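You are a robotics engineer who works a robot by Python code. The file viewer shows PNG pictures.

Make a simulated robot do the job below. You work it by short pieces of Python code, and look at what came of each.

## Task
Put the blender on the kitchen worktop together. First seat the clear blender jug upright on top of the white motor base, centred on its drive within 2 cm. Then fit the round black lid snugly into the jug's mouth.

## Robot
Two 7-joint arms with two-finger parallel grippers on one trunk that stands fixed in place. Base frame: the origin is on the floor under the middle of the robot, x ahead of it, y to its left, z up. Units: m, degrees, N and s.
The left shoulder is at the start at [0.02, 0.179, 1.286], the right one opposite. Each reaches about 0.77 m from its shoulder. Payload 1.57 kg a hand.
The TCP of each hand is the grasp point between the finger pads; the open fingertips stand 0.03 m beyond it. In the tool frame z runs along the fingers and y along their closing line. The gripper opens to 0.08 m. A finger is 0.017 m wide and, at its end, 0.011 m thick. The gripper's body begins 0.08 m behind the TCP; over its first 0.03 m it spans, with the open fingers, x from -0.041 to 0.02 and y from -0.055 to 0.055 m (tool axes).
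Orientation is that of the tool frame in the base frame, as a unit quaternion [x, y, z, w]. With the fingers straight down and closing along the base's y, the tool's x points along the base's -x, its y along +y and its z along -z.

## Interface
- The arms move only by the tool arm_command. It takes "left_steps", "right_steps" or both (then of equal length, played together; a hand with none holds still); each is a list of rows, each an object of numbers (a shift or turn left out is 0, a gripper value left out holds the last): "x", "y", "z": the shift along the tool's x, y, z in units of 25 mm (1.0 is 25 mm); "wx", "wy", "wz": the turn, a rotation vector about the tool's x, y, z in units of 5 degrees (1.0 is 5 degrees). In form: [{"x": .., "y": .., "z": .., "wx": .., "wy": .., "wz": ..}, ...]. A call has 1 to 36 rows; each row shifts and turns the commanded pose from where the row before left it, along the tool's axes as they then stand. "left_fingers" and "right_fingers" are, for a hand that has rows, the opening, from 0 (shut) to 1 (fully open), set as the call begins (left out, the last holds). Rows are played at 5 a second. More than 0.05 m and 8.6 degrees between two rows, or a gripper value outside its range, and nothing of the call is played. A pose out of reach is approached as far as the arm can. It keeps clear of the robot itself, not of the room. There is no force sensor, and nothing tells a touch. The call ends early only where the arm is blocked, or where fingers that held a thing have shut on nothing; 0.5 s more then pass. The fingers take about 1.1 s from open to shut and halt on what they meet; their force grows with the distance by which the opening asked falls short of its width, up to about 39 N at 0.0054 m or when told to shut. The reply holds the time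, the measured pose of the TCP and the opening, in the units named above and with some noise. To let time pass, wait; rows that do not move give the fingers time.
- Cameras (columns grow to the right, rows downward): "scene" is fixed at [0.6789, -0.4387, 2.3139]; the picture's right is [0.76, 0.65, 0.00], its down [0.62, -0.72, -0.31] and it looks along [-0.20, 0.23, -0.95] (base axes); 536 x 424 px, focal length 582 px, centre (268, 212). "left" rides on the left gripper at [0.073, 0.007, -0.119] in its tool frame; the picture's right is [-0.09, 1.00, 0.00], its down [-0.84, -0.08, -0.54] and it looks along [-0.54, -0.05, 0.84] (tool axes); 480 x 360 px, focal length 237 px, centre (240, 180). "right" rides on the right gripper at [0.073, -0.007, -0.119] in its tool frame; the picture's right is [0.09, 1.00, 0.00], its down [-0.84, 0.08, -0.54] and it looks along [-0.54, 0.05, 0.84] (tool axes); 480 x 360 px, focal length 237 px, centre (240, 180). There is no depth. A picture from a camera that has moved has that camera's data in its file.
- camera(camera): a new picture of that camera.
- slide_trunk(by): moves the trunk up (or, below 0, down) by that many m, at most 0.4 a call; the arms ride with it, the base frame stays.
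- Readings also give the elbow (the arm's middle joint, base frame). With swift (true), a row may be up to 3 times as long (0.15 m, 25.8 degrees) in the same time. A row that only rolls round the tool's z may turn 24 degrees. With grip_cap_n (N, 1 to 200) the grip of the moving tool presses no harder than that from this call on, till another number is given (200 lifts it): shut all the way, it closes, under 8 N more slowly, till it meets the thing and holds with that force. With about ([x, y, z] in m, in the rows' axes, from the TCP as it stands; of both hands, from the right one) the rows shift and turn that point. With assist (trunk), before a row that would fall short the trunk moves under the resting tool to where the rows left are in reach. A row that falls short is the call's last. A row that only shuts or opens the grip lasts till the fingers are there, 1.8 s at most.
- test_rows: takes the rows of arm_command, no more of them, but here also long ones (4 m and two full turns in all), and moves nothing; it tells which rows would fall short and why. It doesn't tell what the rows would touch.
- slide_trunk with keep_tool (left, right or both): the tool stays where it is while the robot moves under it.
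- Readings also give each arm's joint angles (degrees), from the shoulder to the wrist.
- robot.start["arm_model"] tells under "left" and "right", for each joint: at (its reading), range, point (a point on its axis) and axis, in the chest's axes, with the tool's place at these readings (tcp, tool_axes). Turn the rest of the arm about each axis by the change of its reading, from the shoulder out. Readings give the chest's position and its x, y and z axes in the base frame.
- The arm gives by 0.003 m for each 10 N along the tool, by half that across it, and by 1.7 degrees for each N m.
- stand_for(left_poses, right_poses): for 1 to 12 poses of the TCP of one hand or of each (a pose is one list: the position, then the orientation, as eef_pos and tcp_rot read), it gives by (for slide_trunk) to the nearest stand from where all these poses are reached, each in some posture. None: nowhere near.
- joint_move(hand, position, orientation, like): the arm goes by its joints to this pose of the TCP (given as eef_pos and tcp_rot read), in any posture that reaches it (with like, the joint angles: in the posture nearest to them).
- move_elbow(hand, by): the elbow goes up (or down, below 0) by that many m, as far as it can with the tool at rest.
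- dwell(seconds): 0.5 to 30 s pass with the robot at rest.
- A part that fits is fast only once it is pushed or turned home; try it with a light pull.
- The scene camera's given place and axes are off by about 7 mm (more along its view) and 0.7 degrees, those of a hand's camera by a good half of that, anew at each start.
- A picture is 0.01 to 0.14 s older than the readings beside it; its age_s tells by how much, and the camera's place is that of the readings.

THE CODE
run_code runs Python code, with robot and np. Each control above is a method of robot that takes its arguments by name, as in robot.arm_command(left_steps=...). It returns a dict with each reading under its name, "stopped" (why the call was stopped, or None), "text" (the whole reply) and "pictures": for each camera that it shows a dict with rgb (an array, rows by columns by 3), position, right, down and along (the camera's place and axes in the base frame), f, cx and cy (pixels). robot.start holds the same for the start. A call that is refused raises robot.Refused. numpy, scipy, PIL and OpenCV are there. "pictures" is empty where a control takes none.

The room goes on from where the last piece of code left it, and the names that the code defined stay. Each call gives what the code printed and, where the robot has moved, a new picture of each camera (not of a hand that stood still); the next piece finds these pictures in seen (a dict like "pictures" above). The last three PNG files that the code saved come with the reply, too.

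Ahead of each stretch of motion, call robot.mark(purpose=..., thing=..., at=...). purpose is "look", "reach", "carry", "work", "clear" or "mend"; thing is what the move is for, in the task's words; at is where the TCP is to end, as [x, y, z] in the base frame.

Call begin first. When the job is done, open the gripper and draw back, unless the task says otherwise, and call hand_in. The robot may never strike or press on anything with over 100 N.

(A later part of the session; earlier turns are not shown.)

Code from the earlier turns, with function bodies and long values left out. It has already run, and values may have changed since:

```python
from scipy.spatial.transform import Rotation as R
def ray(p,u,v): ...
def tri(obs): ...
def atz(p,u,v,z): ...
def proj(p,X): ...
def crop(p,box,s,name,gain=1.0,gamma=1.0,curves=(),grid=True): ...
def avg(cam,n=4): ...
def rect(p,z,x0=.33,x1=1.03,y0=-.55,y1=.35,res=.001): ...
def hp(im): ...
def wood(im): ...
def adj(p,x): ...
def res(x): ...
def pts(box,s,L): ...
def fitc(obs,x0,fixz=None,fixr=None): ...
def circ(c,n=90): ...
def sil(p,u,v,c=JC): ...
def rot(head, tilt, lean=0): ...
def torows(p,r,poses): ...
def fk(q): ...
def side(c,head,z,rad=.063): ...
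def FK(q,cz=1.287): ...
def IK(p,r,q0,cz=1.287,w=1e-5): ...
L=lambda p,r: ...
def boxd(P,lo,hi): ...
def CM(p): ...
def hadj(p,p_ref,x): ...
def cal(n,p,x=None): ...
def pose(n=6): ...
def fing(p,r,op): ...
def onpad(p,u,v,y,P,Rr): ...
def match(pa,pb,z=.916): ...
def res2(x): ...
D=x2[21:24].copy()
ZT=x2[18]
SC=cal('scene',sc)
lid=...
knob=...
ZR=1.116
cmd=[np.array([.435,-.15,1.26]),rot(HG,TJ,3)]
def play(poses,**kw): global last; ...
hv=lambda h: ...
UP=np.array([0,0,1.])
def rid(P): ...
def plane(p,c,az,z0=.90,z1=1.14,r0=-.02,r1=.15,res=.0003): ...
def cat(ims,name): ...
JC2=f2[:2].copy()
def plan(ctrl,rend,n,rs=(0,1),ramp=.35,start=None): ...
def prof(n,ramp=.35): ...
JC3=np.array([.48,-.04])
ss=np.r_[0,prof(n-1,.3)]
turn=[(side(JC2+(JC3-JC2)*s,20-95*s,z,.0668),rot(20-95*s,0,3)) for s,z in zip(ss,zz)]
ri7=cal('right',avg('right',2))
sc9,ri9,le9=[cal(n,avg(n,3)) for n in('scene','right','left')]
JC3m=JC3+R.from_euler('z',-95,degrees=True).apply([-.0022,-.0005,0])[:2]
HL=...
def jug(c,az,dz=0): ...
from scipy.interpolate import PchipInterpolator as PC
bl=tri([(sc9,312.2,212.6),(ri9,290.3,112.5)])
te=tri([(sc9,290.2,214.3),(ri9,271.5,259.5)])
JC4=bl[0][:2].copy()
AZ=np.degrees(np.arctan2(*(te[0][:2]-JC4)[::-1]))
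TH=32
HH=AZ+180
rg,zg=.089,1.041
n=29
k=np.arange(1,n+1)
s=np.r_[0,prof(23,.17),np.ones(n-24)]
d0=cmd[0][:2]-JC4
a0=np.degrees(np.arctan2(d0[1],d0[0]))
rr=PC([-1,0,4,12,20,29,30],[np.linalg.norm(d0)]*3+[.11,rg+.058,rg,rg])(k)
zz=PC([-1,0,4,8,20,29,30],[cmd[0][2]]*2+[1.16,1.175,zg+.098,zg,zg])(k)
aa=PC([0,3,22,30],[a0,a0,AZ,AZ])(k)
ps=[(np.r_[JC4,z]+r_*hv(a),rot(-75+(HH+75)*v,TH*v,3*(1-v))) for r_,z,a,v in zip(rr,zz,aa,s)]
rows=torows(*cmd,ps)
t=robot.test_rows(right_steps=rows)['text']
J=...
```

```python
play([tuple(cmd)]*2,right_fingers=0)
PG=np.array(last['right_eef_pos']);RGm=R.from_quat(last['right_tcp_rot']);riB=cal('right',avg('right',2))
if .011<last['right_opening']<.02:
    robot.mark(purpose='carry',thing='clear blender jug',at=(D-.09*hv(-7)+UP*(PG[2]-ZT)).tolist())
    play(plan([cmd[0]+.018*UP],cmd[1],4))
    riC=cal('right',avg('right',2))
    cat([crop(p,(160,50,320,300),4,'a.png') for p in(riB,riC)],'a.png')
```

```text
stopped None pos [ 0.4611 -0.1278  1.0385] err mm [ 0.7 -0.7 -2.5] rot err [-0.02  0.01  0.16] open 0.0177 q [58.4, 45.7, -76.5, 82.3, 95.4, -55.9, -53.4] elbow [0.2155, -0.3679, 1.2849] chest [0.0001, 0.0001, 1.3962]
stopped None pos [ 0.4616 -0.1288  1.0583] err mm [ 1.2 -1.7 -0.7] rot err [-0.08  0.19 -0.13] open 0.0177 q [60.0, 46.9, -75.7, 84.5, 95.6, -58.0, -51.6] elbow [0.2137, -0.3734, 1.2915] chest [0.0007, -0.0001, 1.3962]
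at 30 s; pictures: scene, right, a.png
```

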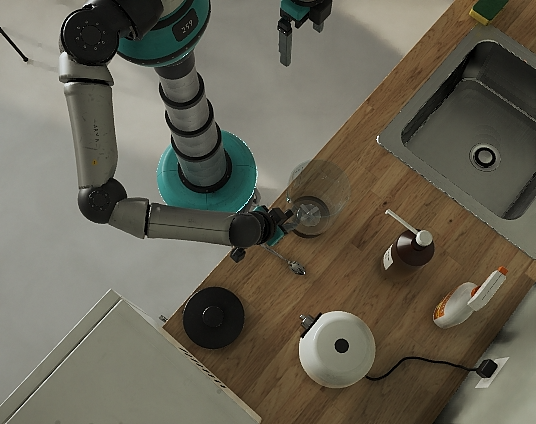

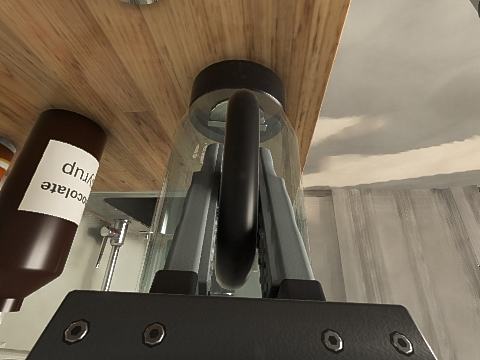

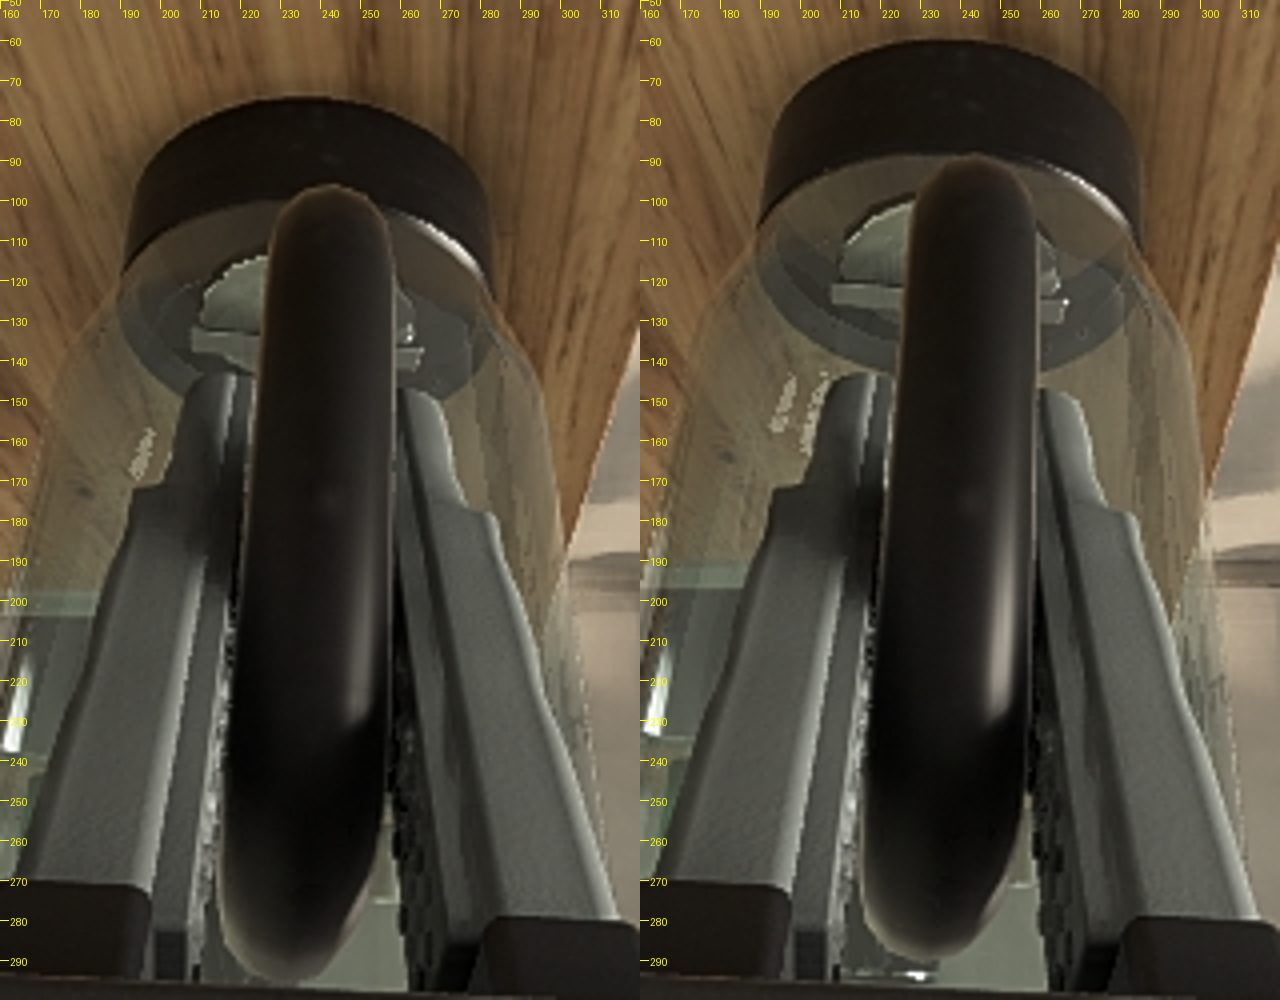

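```python
scC,riC,leC=[cal(n,avg(n,4)) for n in('scene','right','left')]
PCm=np.array(last['right_eef_pos']);RCm=R.from_quat(last['right_tcp_rot'])
def pitched(J,a,piv,off):
    r=R.from_rotvec(np.radians(a)*np.cross(UP,hv(HH)));return [(r.apply(P-piv)+piv+off,c) for P,c in J]
piv=np.r_[JC4,1.07]+.106*hv(AZ)
J=pitched(jug(JC4,AZ),4,piv,PCm-PG)
crop(scC,(260,145,370,250),9,'a.png',curves=J,gamma=.7);crop(leC,(140,85,260,195),8,'b.png',curves=J);crop(riC,(140,40,340,300),4,'c.png',curves=J,gamma=.7)
```

```text
at 30 s; pictures: a.png, b.png, c.png
```

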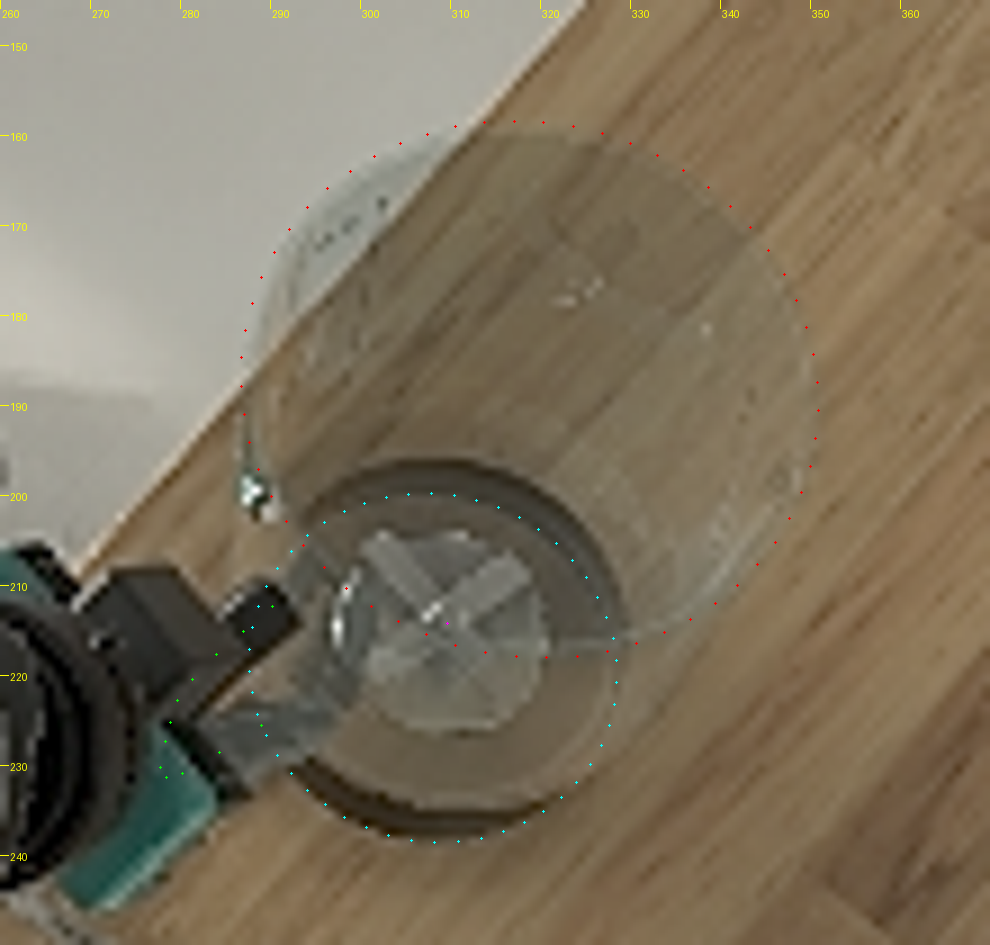

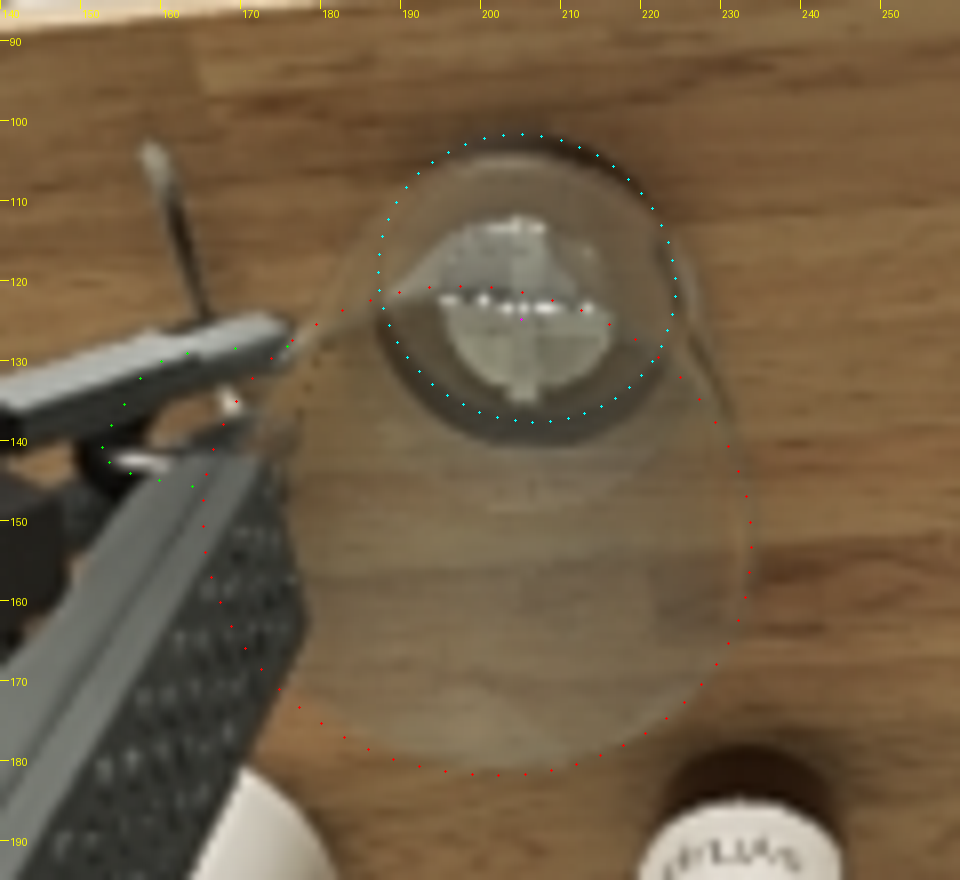

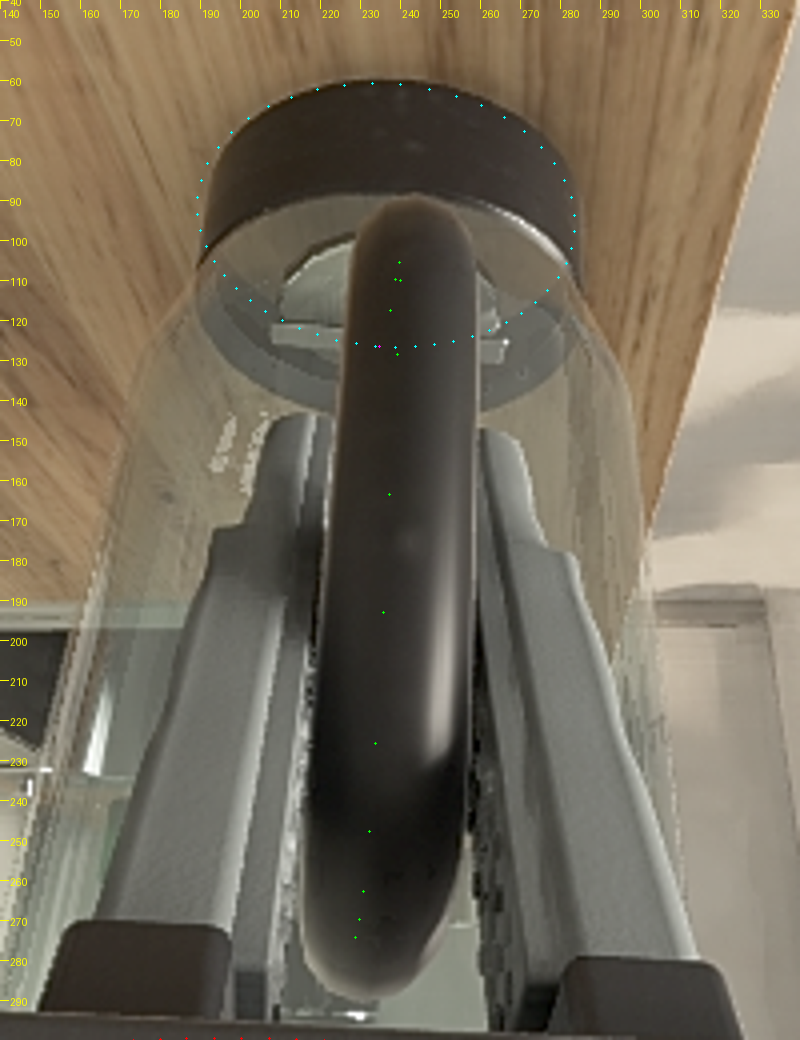

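```python
r=robot.dwell(seconds=1);print(r['clock'],r['right_opening'],r['right_eef_pos'])
riD=cal('right',avg('right',4))
def edge(p,u0,u1,v0,v1):
    g=p['rgb'][v0:v1,u0:u1].astype(float).mean((1,2));d=np.abs(np.diff(g));k=d.argmax();w=d[max(k-1,0):k+2];return round(v0+1+float((w*np.arange(max(k-1,0),k+2)[:len(w)]).sum()/w.sum()),2)
for p in(riB,riC,riD):print(edge(p,232,242,50,80),edge(p,240,246,80,100),edge(p,228,236,282,296))
cat([crop(p,(160,50,320,300),4,'a.png') for p in(riC,riD)],'a.png')
```

```text
30.7 0.0177 [0.4606, -0.1296, 1.0578]
74.15 96.02 294.71
59.91 88.39 293.21
59.92 88.96 294.92
at 31 s; pictures: scene, a.png
```

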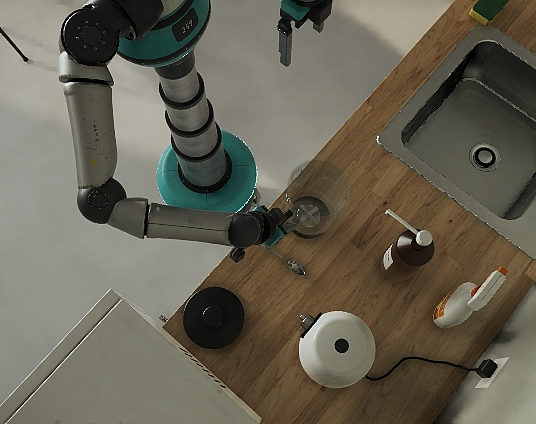

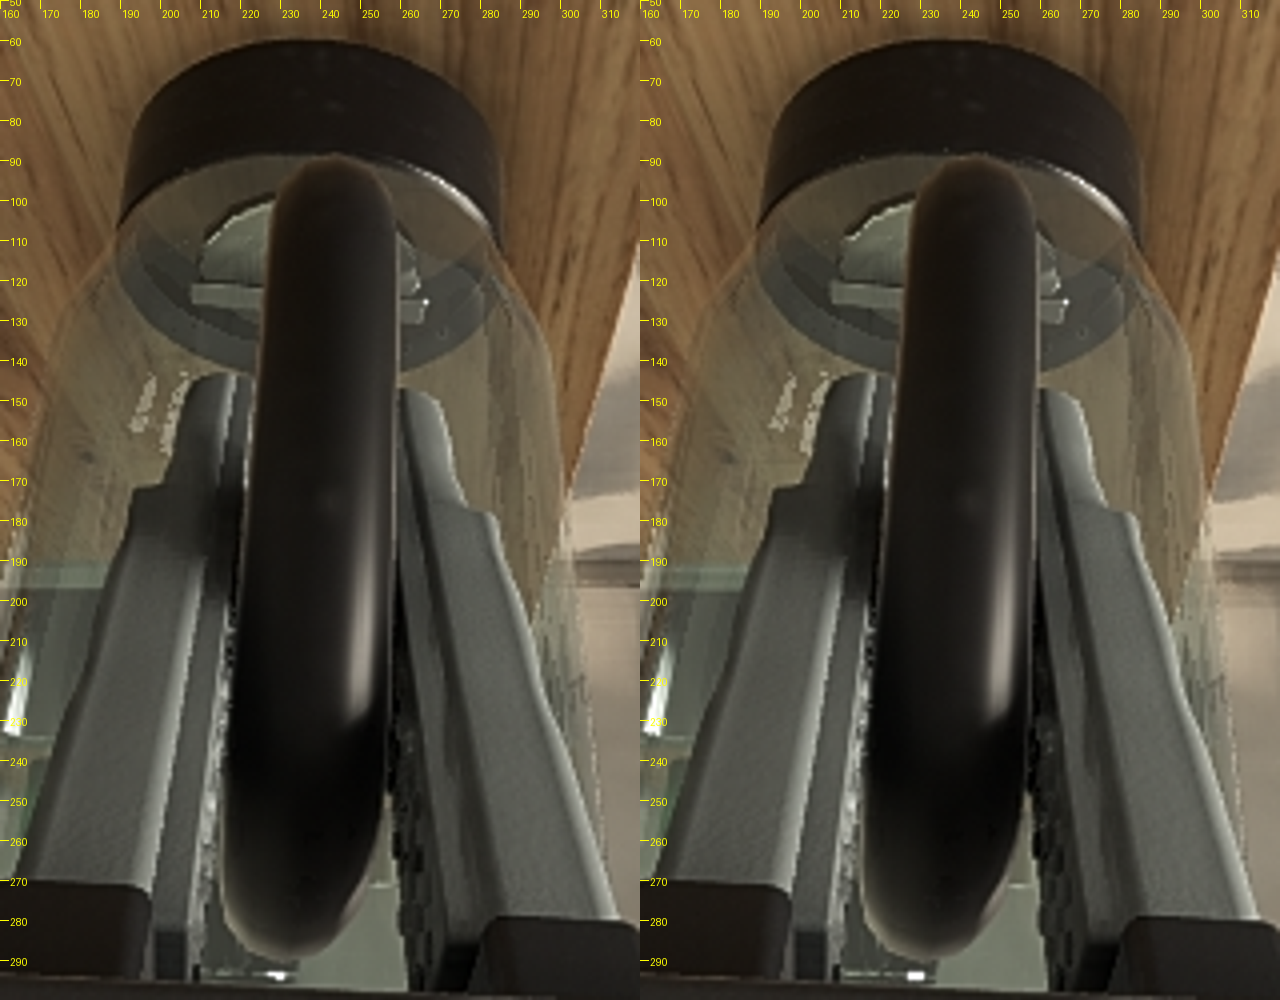

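```python
JT=[(RCm.inv().apply(P-PCm),c) for P,c in pitched(jug(JC4+[.0005,0],AZ)+[(np.r_[JC4+[.0005,0],ZT],'white')],4,piv,PCm-PG-.002*UP)]
ft=JT[-1][0]
S0=cmd[0]+cmd[1].apply(ft)
fp=plan([S0+[0,-.03,.15],[.56,-.22,1.125],D+.02*UP],rot(-7,36),22,rs=(.03,.92),start=[S0,cmd[1]])
ps=[(p-r_.apply(ft),r_) for p,r_ in fp]
print(np.array([[*p,np.linalg.norm((p-D)[:2]),np.linalg.norm(p[:2]-[.625,0])] for p,_ in fp]).round(3))
t=robot.test_rows(right_steps=torows(*cmd,ps))['text'];print(t)
if 'every row' in t:
    robot.mark(purpose='carry',thing='clear blender jug',at=(ps[-1][0]-.02*UP).tolist())
    play(ps)
    scE,riE,leE=[cal(n,avg(n,4)) for n in('scene','right','left')]
    Pm=np.array(last['right_eef_pos']);Rm=R.from_quat(last['right_tcp_rot'])
    J=[(Pm+Rm.apply(P),c) for P,c in JT]+[(circ([*D,.0526],30),'yellow'),(D,'yellow')]
    print(Pm+Rm.apply(ft)-D,edge(riE,232,242,50,80))
    crop(scE,(285,290,405,400),9,'a.png',curves=J,gamma=1);crop(leE,(90,170,210,280),8,'b.png',curves=J);crop(riE,(140,0,340,200),5,'c.png',curves=J,gamma=.9)
```

```text
[[ 0.475 -0.05   0.923  0.328  0.158]
 [ 0.475 -0.052  0.929  0.327  0.159]
 [ 0.475 -0.054  0.939  0.325  0.159]
 [ 0.476 -0.058  0.952  0.322  0.16 ]
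 [ 0.478 -0.064  0.968  0.317  0.16 ]
 [ 0.482 -0.072  0.987  0.309  0.161]
 [ 0.488 -0.085  1.008  0.296  0.161]
 [ 0.498 -0.101  1.03   0.279  0.162]
 [ 0.511 -0.119  1.05   0.258  0.165]
 [ 0.527 -0.139  1.066  0.234  0.17 ]
 [ 0.546 -0.158  1.078  0.208  0.177]
 [ 0.567 -0.178  1.087  0.18   0.187]
 [ 0.59  -0.196  1.093  0.152  0.199]
 [ 0.614 -0.213  1.095  0.122  0.213]
 [ 0.64  -0.227  1.095  0.093  0.227]
 [ 0.662 -0.238  1.093  0.068  0.241]
 [ 0.682 -0.246  1.09   0.047  0.252]
 [ 0.698 -0.251  1.087  0.03   0.262]
 [ 0.711 -0.255  1.084  0.017  0.269]
 [ 0.72  -0.258  1.082  0.008  0.275]
 [ 0.725 -0.259  1.081  0.002  0.278]
 [ 0.727 -0.26   1.08   0.     0.279]]
every row is in reach
stopped None pos [ 0.6386 -0.2495  1.2114] err mm [-1.4 -0.6 -0.4] rot err [ 0.27  0.02 -0.15] open 0.0177 q [79.7, 37.4, -73.0, 67.0, 57.1, -67.1, 38.0] elbow [0.2648, -0.3353, 1.3578] chest [0.0013, -0.0, 1.3939]
[-0.00147697 -0.00016767  0.01949609] 59.62
at 36 s; pictures: scene, right, a.png, b.png, c.png
```

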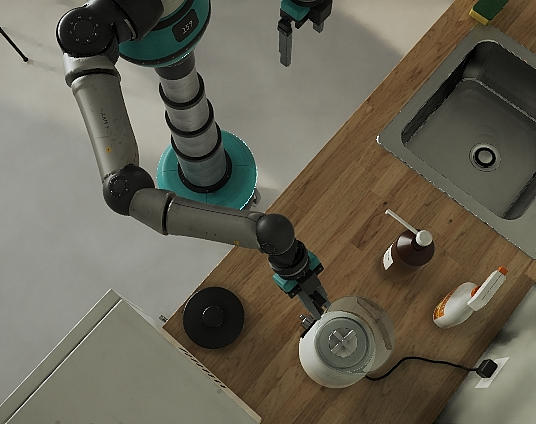

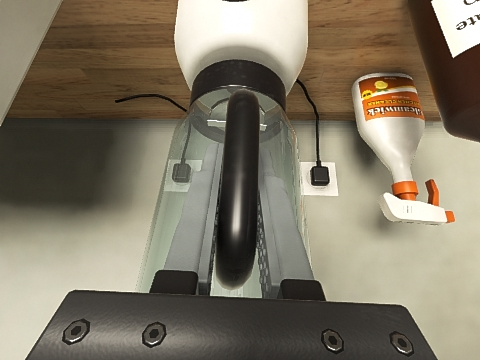

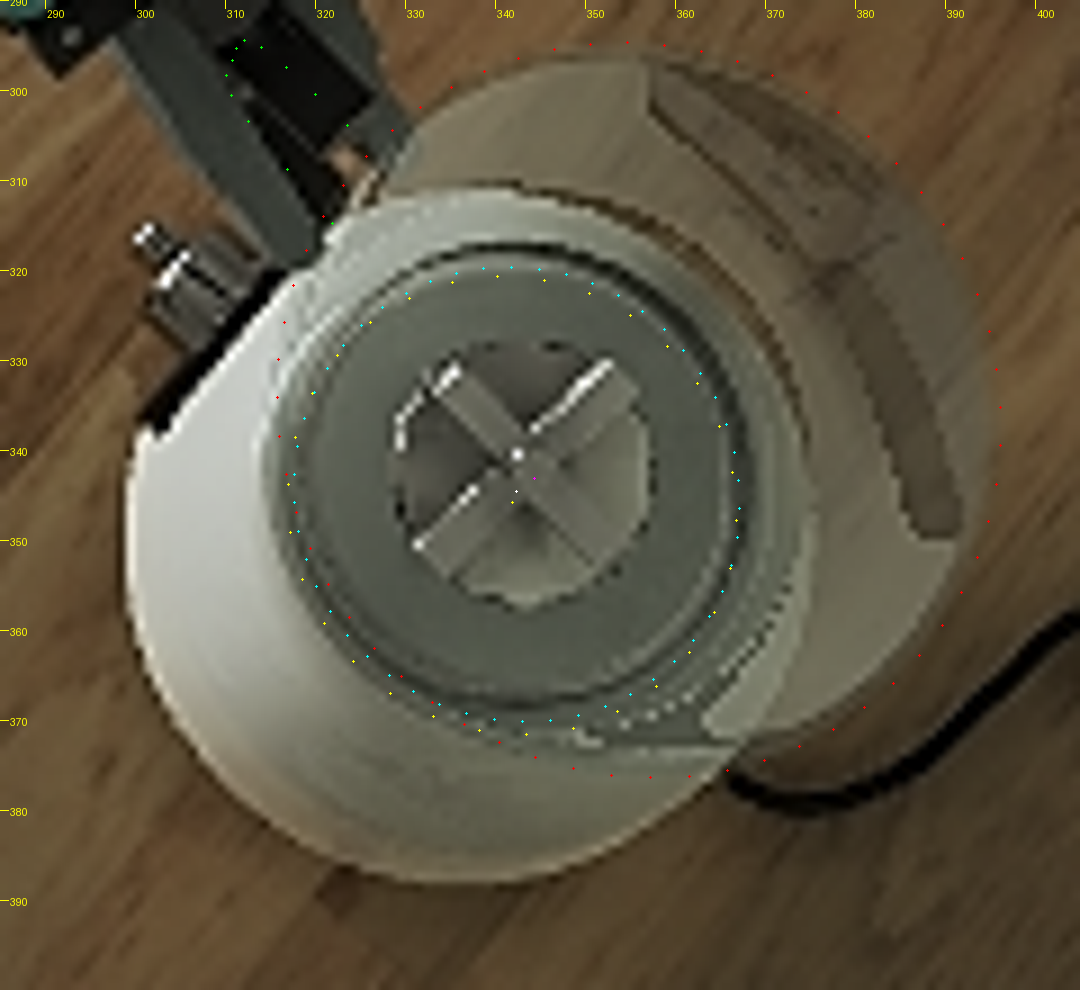

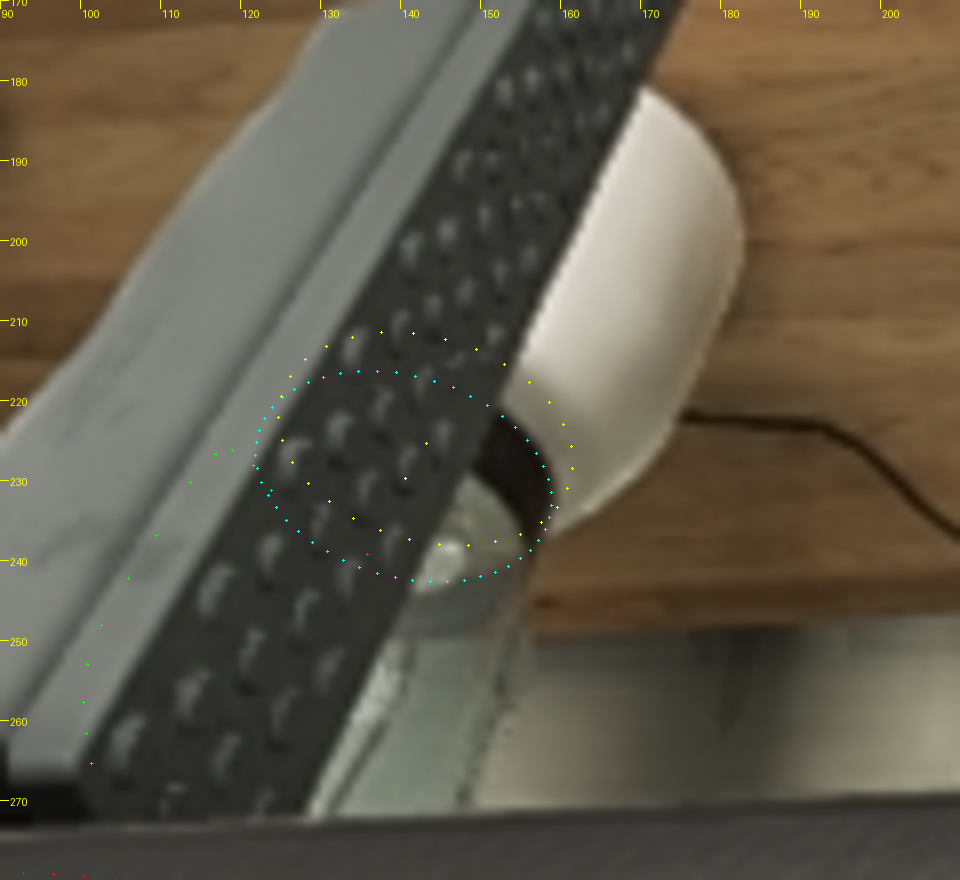

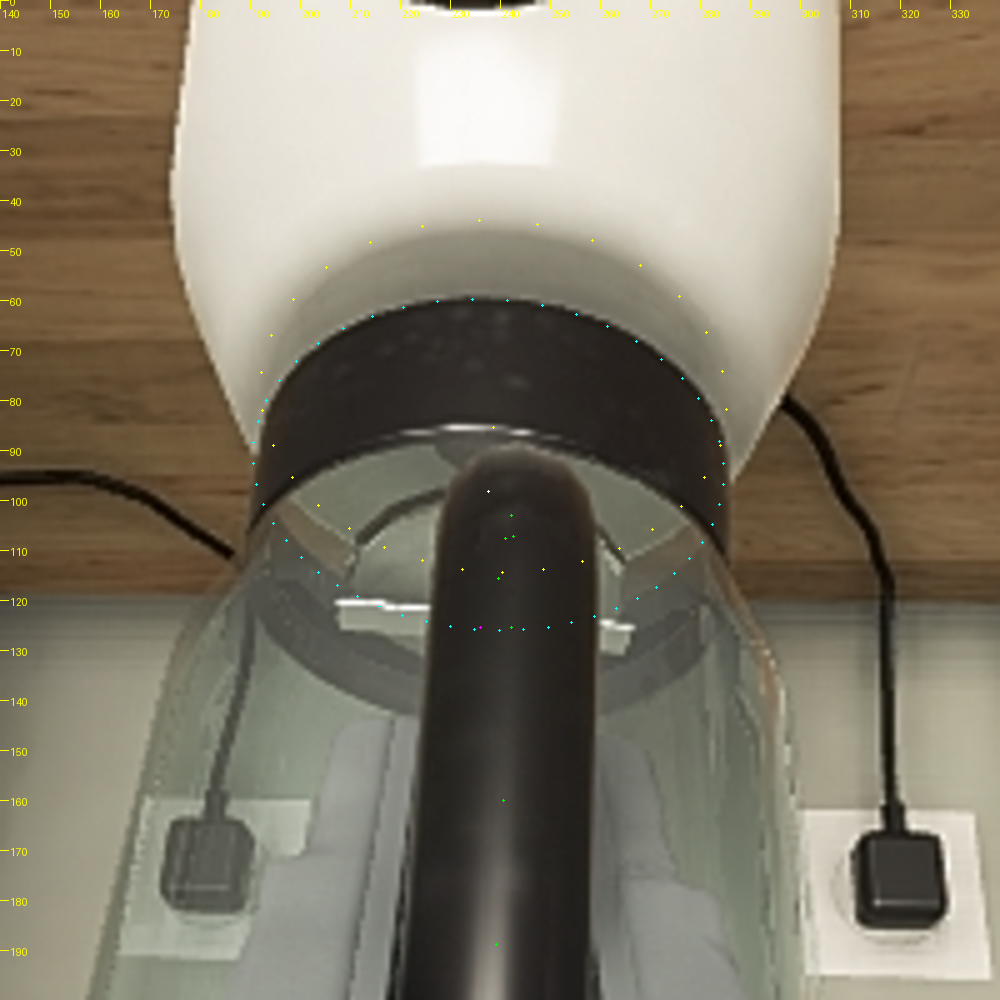

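```python
play(plan([cmd[0]+[.0025,0,-.008],cmd[0]+[.0025,0,-.0205]],cmd[1],5))
scF,riF=[cal(n,avg(n,3)) for n in('scene','right')]
Pm=np.array(last['right_eef_pos']);Rm=R.from_quat(last['right_tcp_rot'])
J=[(Pm+Rm.apply(P),c) for P,c in JT]+[(circ([*D,.0526],30),'yellow'),(D,'yellow')]
print(Pm+Rm.apply(ft)-D,edge(riF,232,242,50,80))
crop(scF,(285,290,405,400),9,'a.png',curves=jug(D,173,D[2]-ZT),gamma=1);crop(riF,(170,20,310,140),8,'c.png',curves=J,gamma=.9)
```

```text
stopped None pos [ 0.6424 -0.2476  1.1917] err mm [-0.1  1.3  0.4] rot err [-0.14 -0.17 -0.03] open 0.0177 q [77.6, 36.4, -73.3, 65.3, 55.5, -64.5, 38.2] elbow [0.2671, -0.3282, 1.3469] chest [0.001, 0.0001, 1.3939]
[0.00278755 0.00096573 0.00016658] 59.36
at 38 s; pictures: scene, right, a.png, c.png
```

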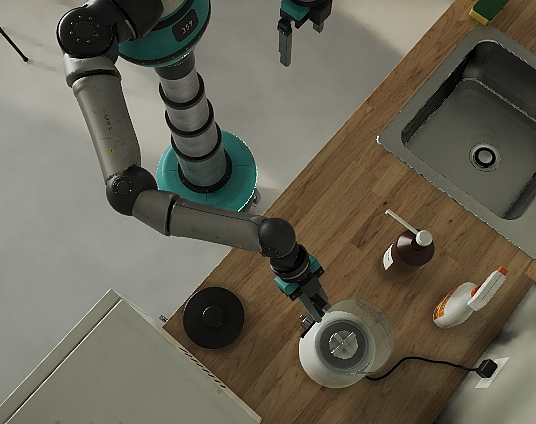

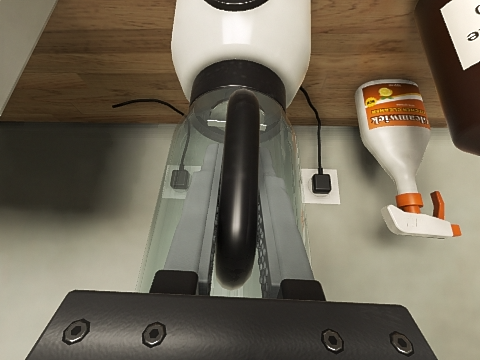

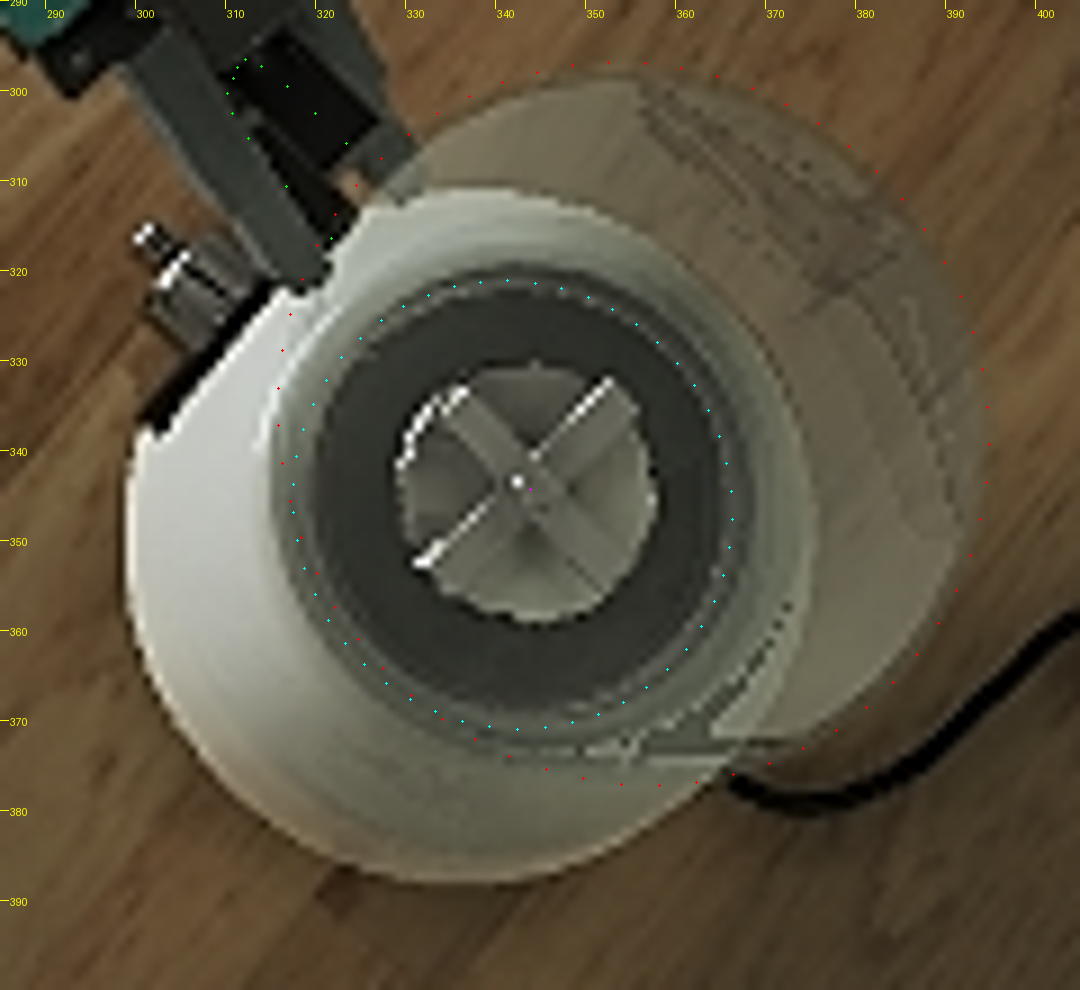

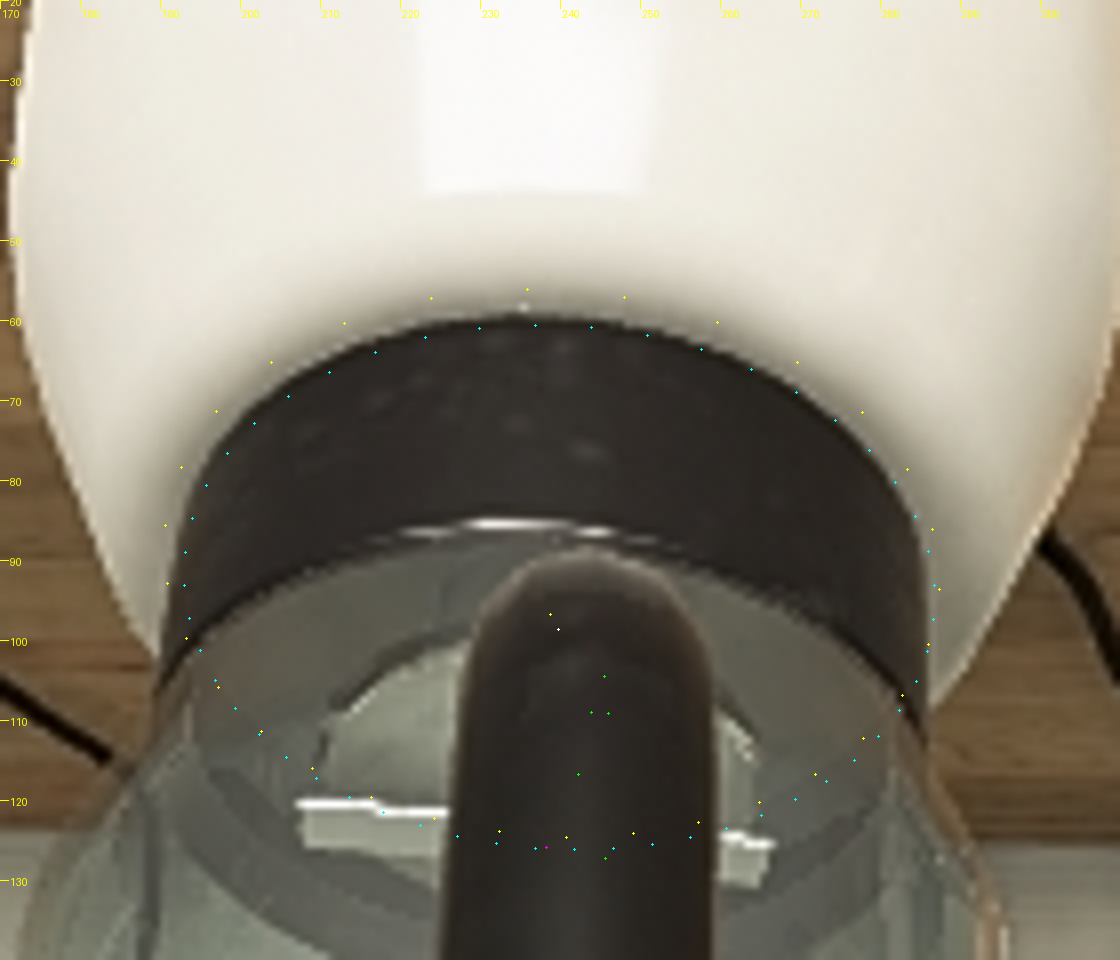

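```python
play(plan([cmd[0]+[0,0,-.0025]],cmd[1],2))
riG=cal('right',avg('right',2));print(edge(riG,232,242,50,80))
robot.mark(purpose='clear',thing='clear blender jug',at=cmd[0].tolist())
play([tuple(cmd)],right_fingers=.9)
scH,riH=[cal(n,avg(n,3)) for n in('scene','right')];eH=edge(riH,232,242,50,80);print(eH)
TL,HLd=52,-12
LC=np.array([.4606,-.3871])
def lidtcp(c,ztop,h,t=TL):
    # lower fingertip corner 2 mm beyond the knob's axis, at height ztop
    return np.r_[c[:2],ztop]+.002*hv(h)-rot(h,t).apply([.008,0,.0273])
GL=lidtcp(LC,.935,HLd)
ps=plan([cmd[0]-.13*hv(-7),GL+[-.005,.015,.19],GL-.01*hv(HLd)+.045*UP],rot(HLd,TL),14,rs=(.1,.9))
t=robot.test_rows(right_steps=torows(*cmd,ps+[(GL,rot(HLd,TL))]))['text'];print(t,np.array([p for p,_ in ps]).round(3))
if 'every row' in t and abs(eH-60)<4:
    robot.mark(purpose='reach',thing='round black lid',at=GL.tolist())
    play(ps)
    scI,riI,leI=[cal(n,avg(n,4)) for n in('scene','right','left')]
    crop(scI,(285,280,405,400),8,'a.png',curves=jug(D,173,D[2]-ZT))
    crop(riI,(110,40,370,200),5,'c.png',curves=[(circ(lid,60),'red'),(circ(knob,30),'cyan')],gamma=.55)
```

```text
stopped None pos [ 0.6422 -0.2484  1.1912] err mm [-0.3  0.5  2.4] rot err [-0.12 -0.54 -0.14] open 0.0177 q [77.4, 36.5, -73.3, 65.6, 55.1, -64.2, 38.6] elbow [0.2643, -0.3318, 1.35] chest [0.0008, 0.0001, 1.3939]
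59.63
stopped None pos [ 0.6431 -0.2497  1.1885] err mm [ 0.6 -0.8 -0.3] rot err [ 0.02  0.04 -0.11] open 0.0724 q [77.3, 36.1, -73.2, 64.6, 55.5, -64.2, 38.0] elbow [0.2663, -0.3279, 1.3469] chest [-0.0006, 0.0005, 1.3946]
63.25
every row is in reach [[ 0.639 -0.248  1.189]
 [ 0.627 -0.248  1.189]
 [ 0.607 -0.248  1.188]
 [ 0.58  -0.253  1.185]
 [ 0.547 -0.266  1.178]
 [ 0.516 -0.285  1.165]
 [ 0.49  -0.308  1.147]
 [ 0.469 -0.331  1.124]
 [ 0.453 -0.352  1.095]
 [ 0.444 -0.368  1.064]
 [ 0.439 -0.376  1.038]
 [ 0.437 -0.38   1.019]
 [ 0.437 -0.382  1.007]
 [ 0.437 -0.382  1.003]]
stopped None pos [ 0.435  -0.3819  1.0037] err mm [-1.5  0.1  0.6] rot err [-0.    0.11 -0.02] open 0.0724 q [37.0, 72.1, -81.5, 100.2, -10.8, -37.5, 104.5] elbow [0.095, -0.4488, 1.3076] chest [-0.0006, 0.0003, 1.3958]
at 43 s; pictures: scene, right, a.png, c.png
```

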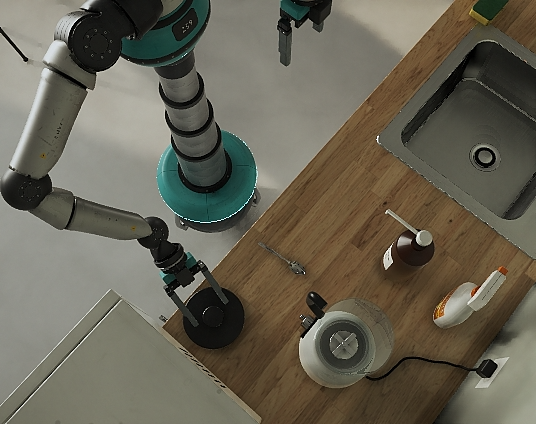

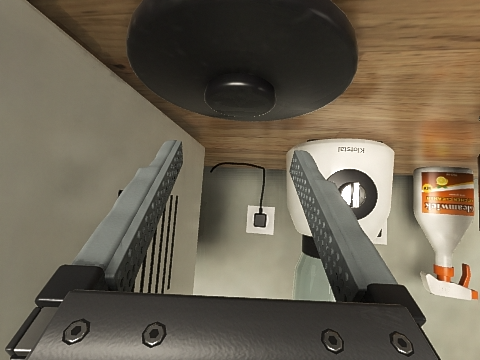

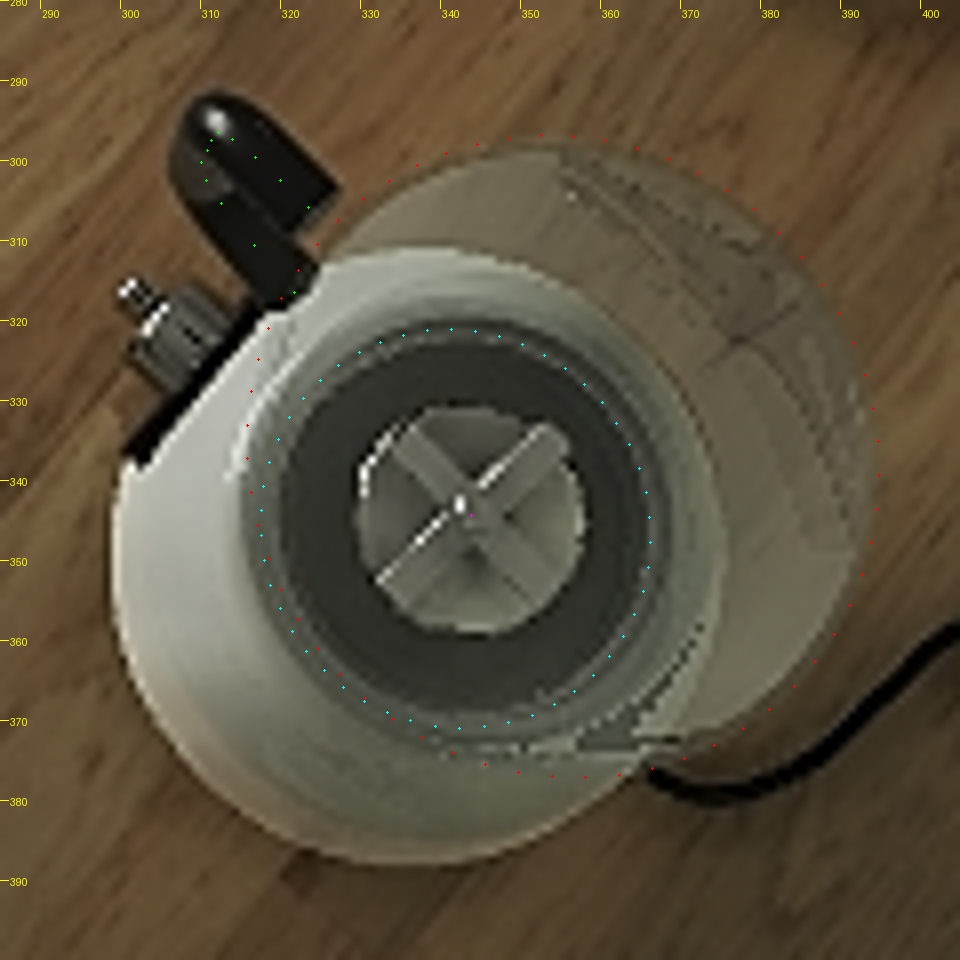

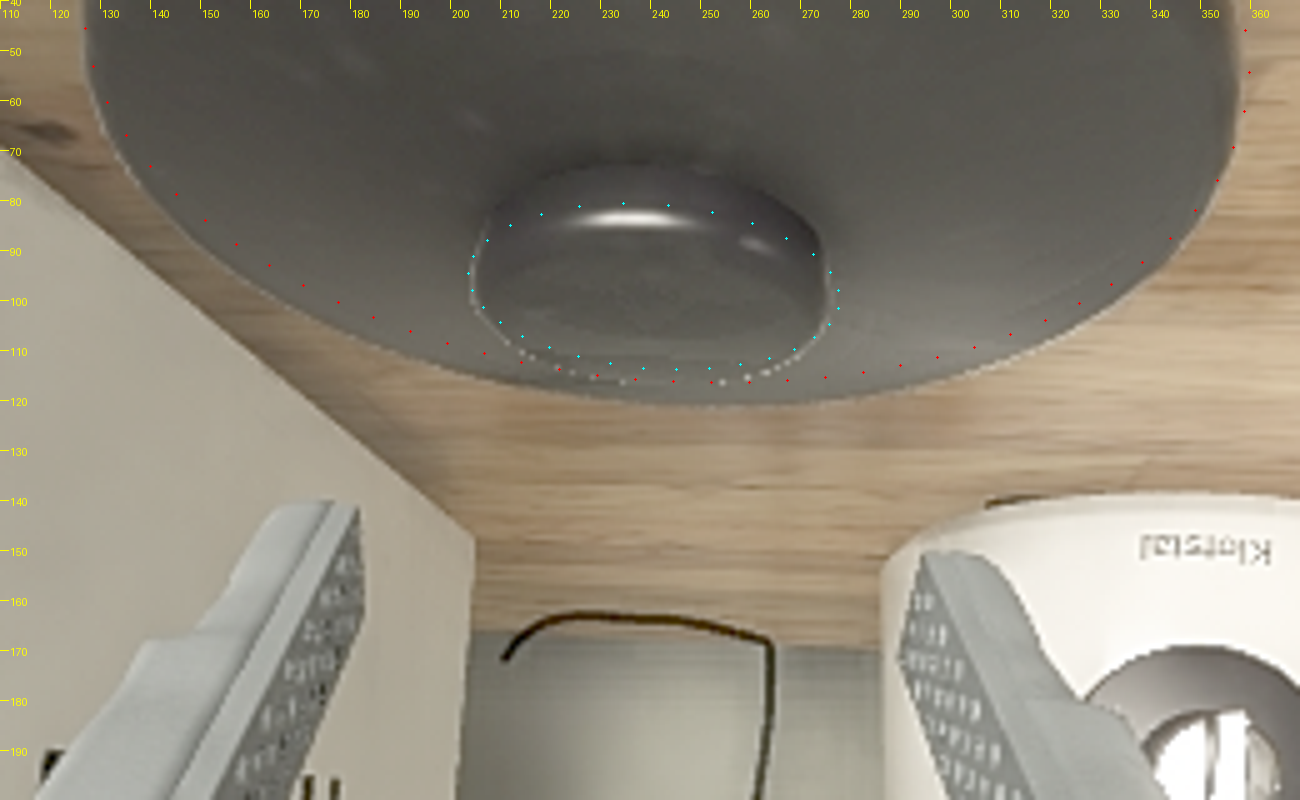

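```python
B=(110,40)
ks=pts((170,275),10,[(430,310),(530,360),(540,430),(500,503),(430,523),(325,410),(360,335)])
print('knob top',fitc([(SC,ks),(riI,pts(B,5,[(473,290),(507,343),(570,372),(622,382),(722,382),(780,367),(826,322),(635,222)]))],[.46,-.387,.947,.025]))
print('disc top',fitc([(SC,pts((170,275),10,[(440,117),(620,180),(744,410),(660,640),(430,742),(220,660),(131,470),(200,225)])),(riI,pts(B,5,[(85,30),(115,140),(250,283),(450,372),(700,406),(900,390),(1100,313),(1210,205),(1241,80)]))],[.46,-.387,.93,.073]))
for z in(.932,.934,.936,.938,.94):print(z,[round(np.linalg.norm(atz(riI,*q,z)[:2]-LC),4) for q in pts(B,5,[(640,162),(540,180),(750,187),(800,220),(495,212)])])
print(riI['position'])
crop(riI,(190,55,290,130),12,'a.png',gamma=.8,gain=3)
crop(scI,(160,260,260,360),9,'b.png',gamma=.5,curves=[(cmd[0]+cmd[1].apply([[x,y,.0273] for x in(-.008,.008) for y in(-.036,.036)]),'red')])
```

```text
knob top (array([ 0.4614, -0.3873,  0.9472,  0.0254]), 0.0007)
disc top (array([ 0.461 , -0.3876,  0.9337,  0.073 ]), 0.0007)
0.932 [np.float64(0.0123), np.float64(0.0175), np.float64(0.0143), np.float64(0.0197), np.float64(0.024)]
0.934 [np.float64(0.0157), np.float64(0.0186), np.float64(0.0163), np.float64(0.0197), np.float64(0.0231)]
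0.936 [np.float64(0.0191), np.float64(0.0203), np.float64(0.0188), np.float64(0.0204), np.float64(0.0228)]
0.938 [np.float64(0.0225), np.float64(0.0225), np.float64(0.0216), np.float64(0.0217), np.float64(0.0232)]
0.94 [np.float64(0.0259), np.float64(0.025), np.float64(0.0246), np.float64(0.0235), np.float64(0.0242)]
[ 0.3042834  -0.3595545   1.01693813]
at 43 s; pictures: a.png, b.png
```

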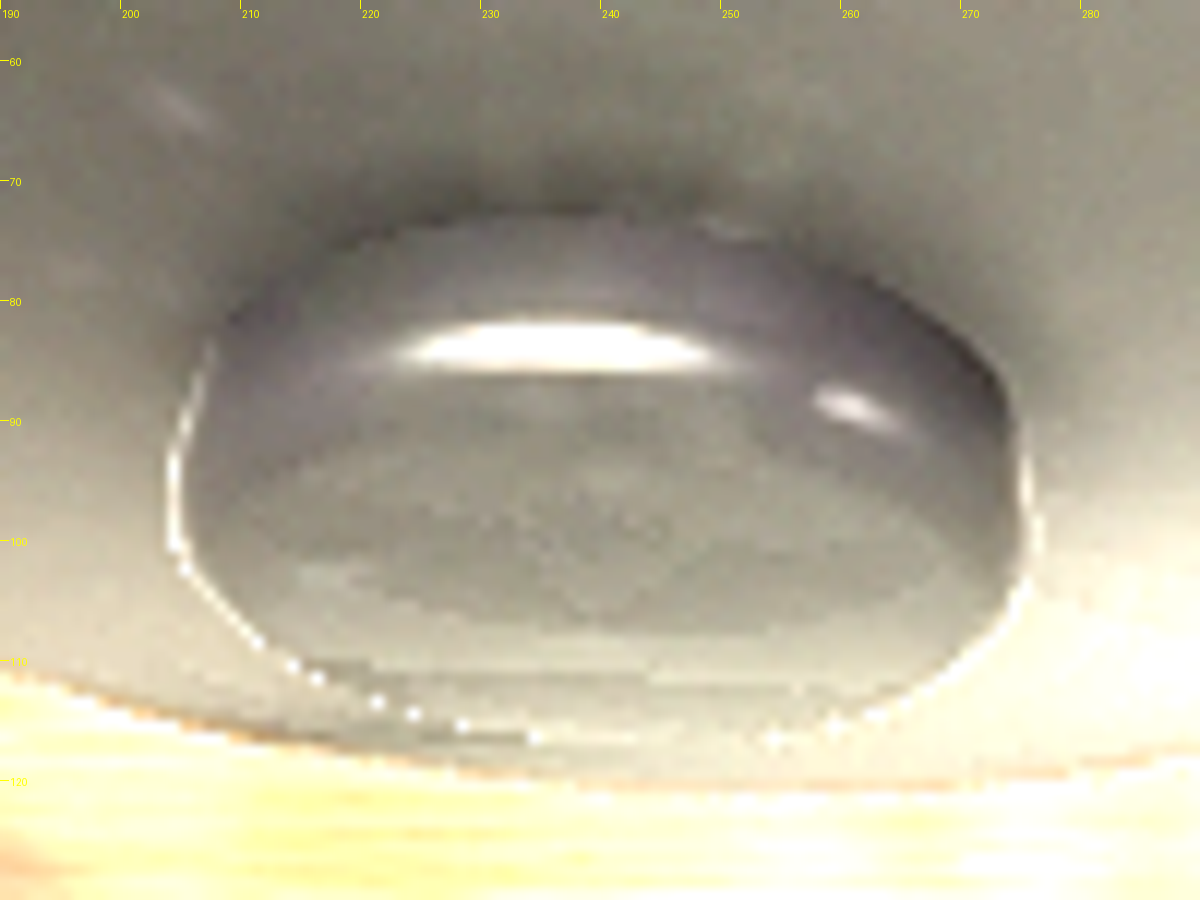

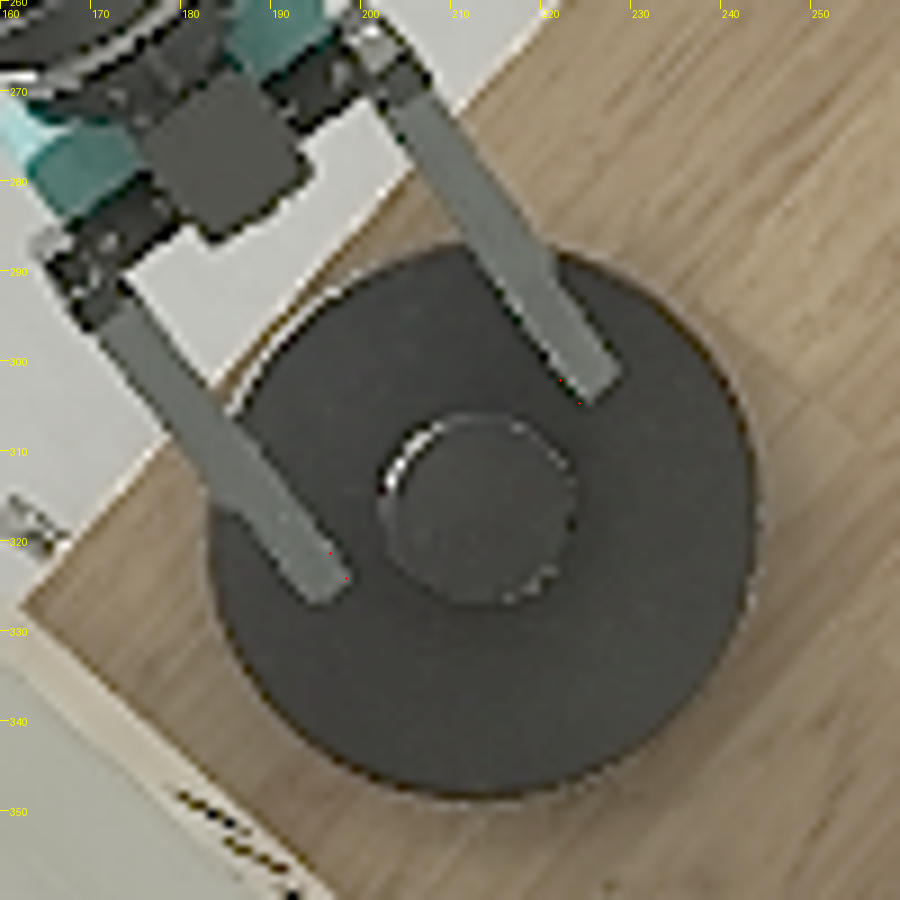

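```python
LC=np.array([.4611,-.3874]);GL=lidtcp(LC,.937,HLd)+.0007*hv(HLd)
robot.mark(purpose='reach',thing='round black lid',at=GL.tolist())
play(plan([GL+.015*UP,GL],cmd[1],5))
scJ,riJ,leJ=[cal(n,avg(n,4)) for n in('scene','right','left')]
Pm=np.array(last['right_eef_pos']);Rm=R.from_quat(last['right_tcp_rot'])
FT=Pm+Rm.apply([[x,y,.0273] for x in(-.008,.008) for y in(-.036,.036)])
crop(riJ,(90,50,390,200),5,'a.png',gamma=.7,gain=1.8,curves=[(FT,'red'),(circ([*LC,.934,.073],40),'red'),(circ([*LC,.9472,.0254],20),'cyan'),(circ([*LC,.910,.064],40),'lime')])
crop(scJ,(160,260,260,360),9,'b.png',gamma=.5,curves=[(FT,'red')])
print(riJ['position'],FT)
```

```text
stopped None pos [ 0.4461 -0.3849  0.9605] err mm [-1.4 -0.4  0.4] rot err [-0.07  0.01 -0.16] open 0.0724 q [33.5, 65.0, -79.9, 88.8, -16.9, -33.5, 108.8] elbow [0.1077, -0.4326, 1.2743] chest [-0.0006, 0.0003, 1.3958]
[ 0.31518343 -0.36265614  0.97293781] [[ 0.46435629 -0.42567517  0.95004136]
 [ 0.47952847 -0.35529195  0.9499553 ]
 [ 0.45472456 -0.42361432  0.93743253]
 [ 0.46989674 -0.3532311   0.93734647]]
at 45 s; pictures: scene, right, a.png, b.png
```

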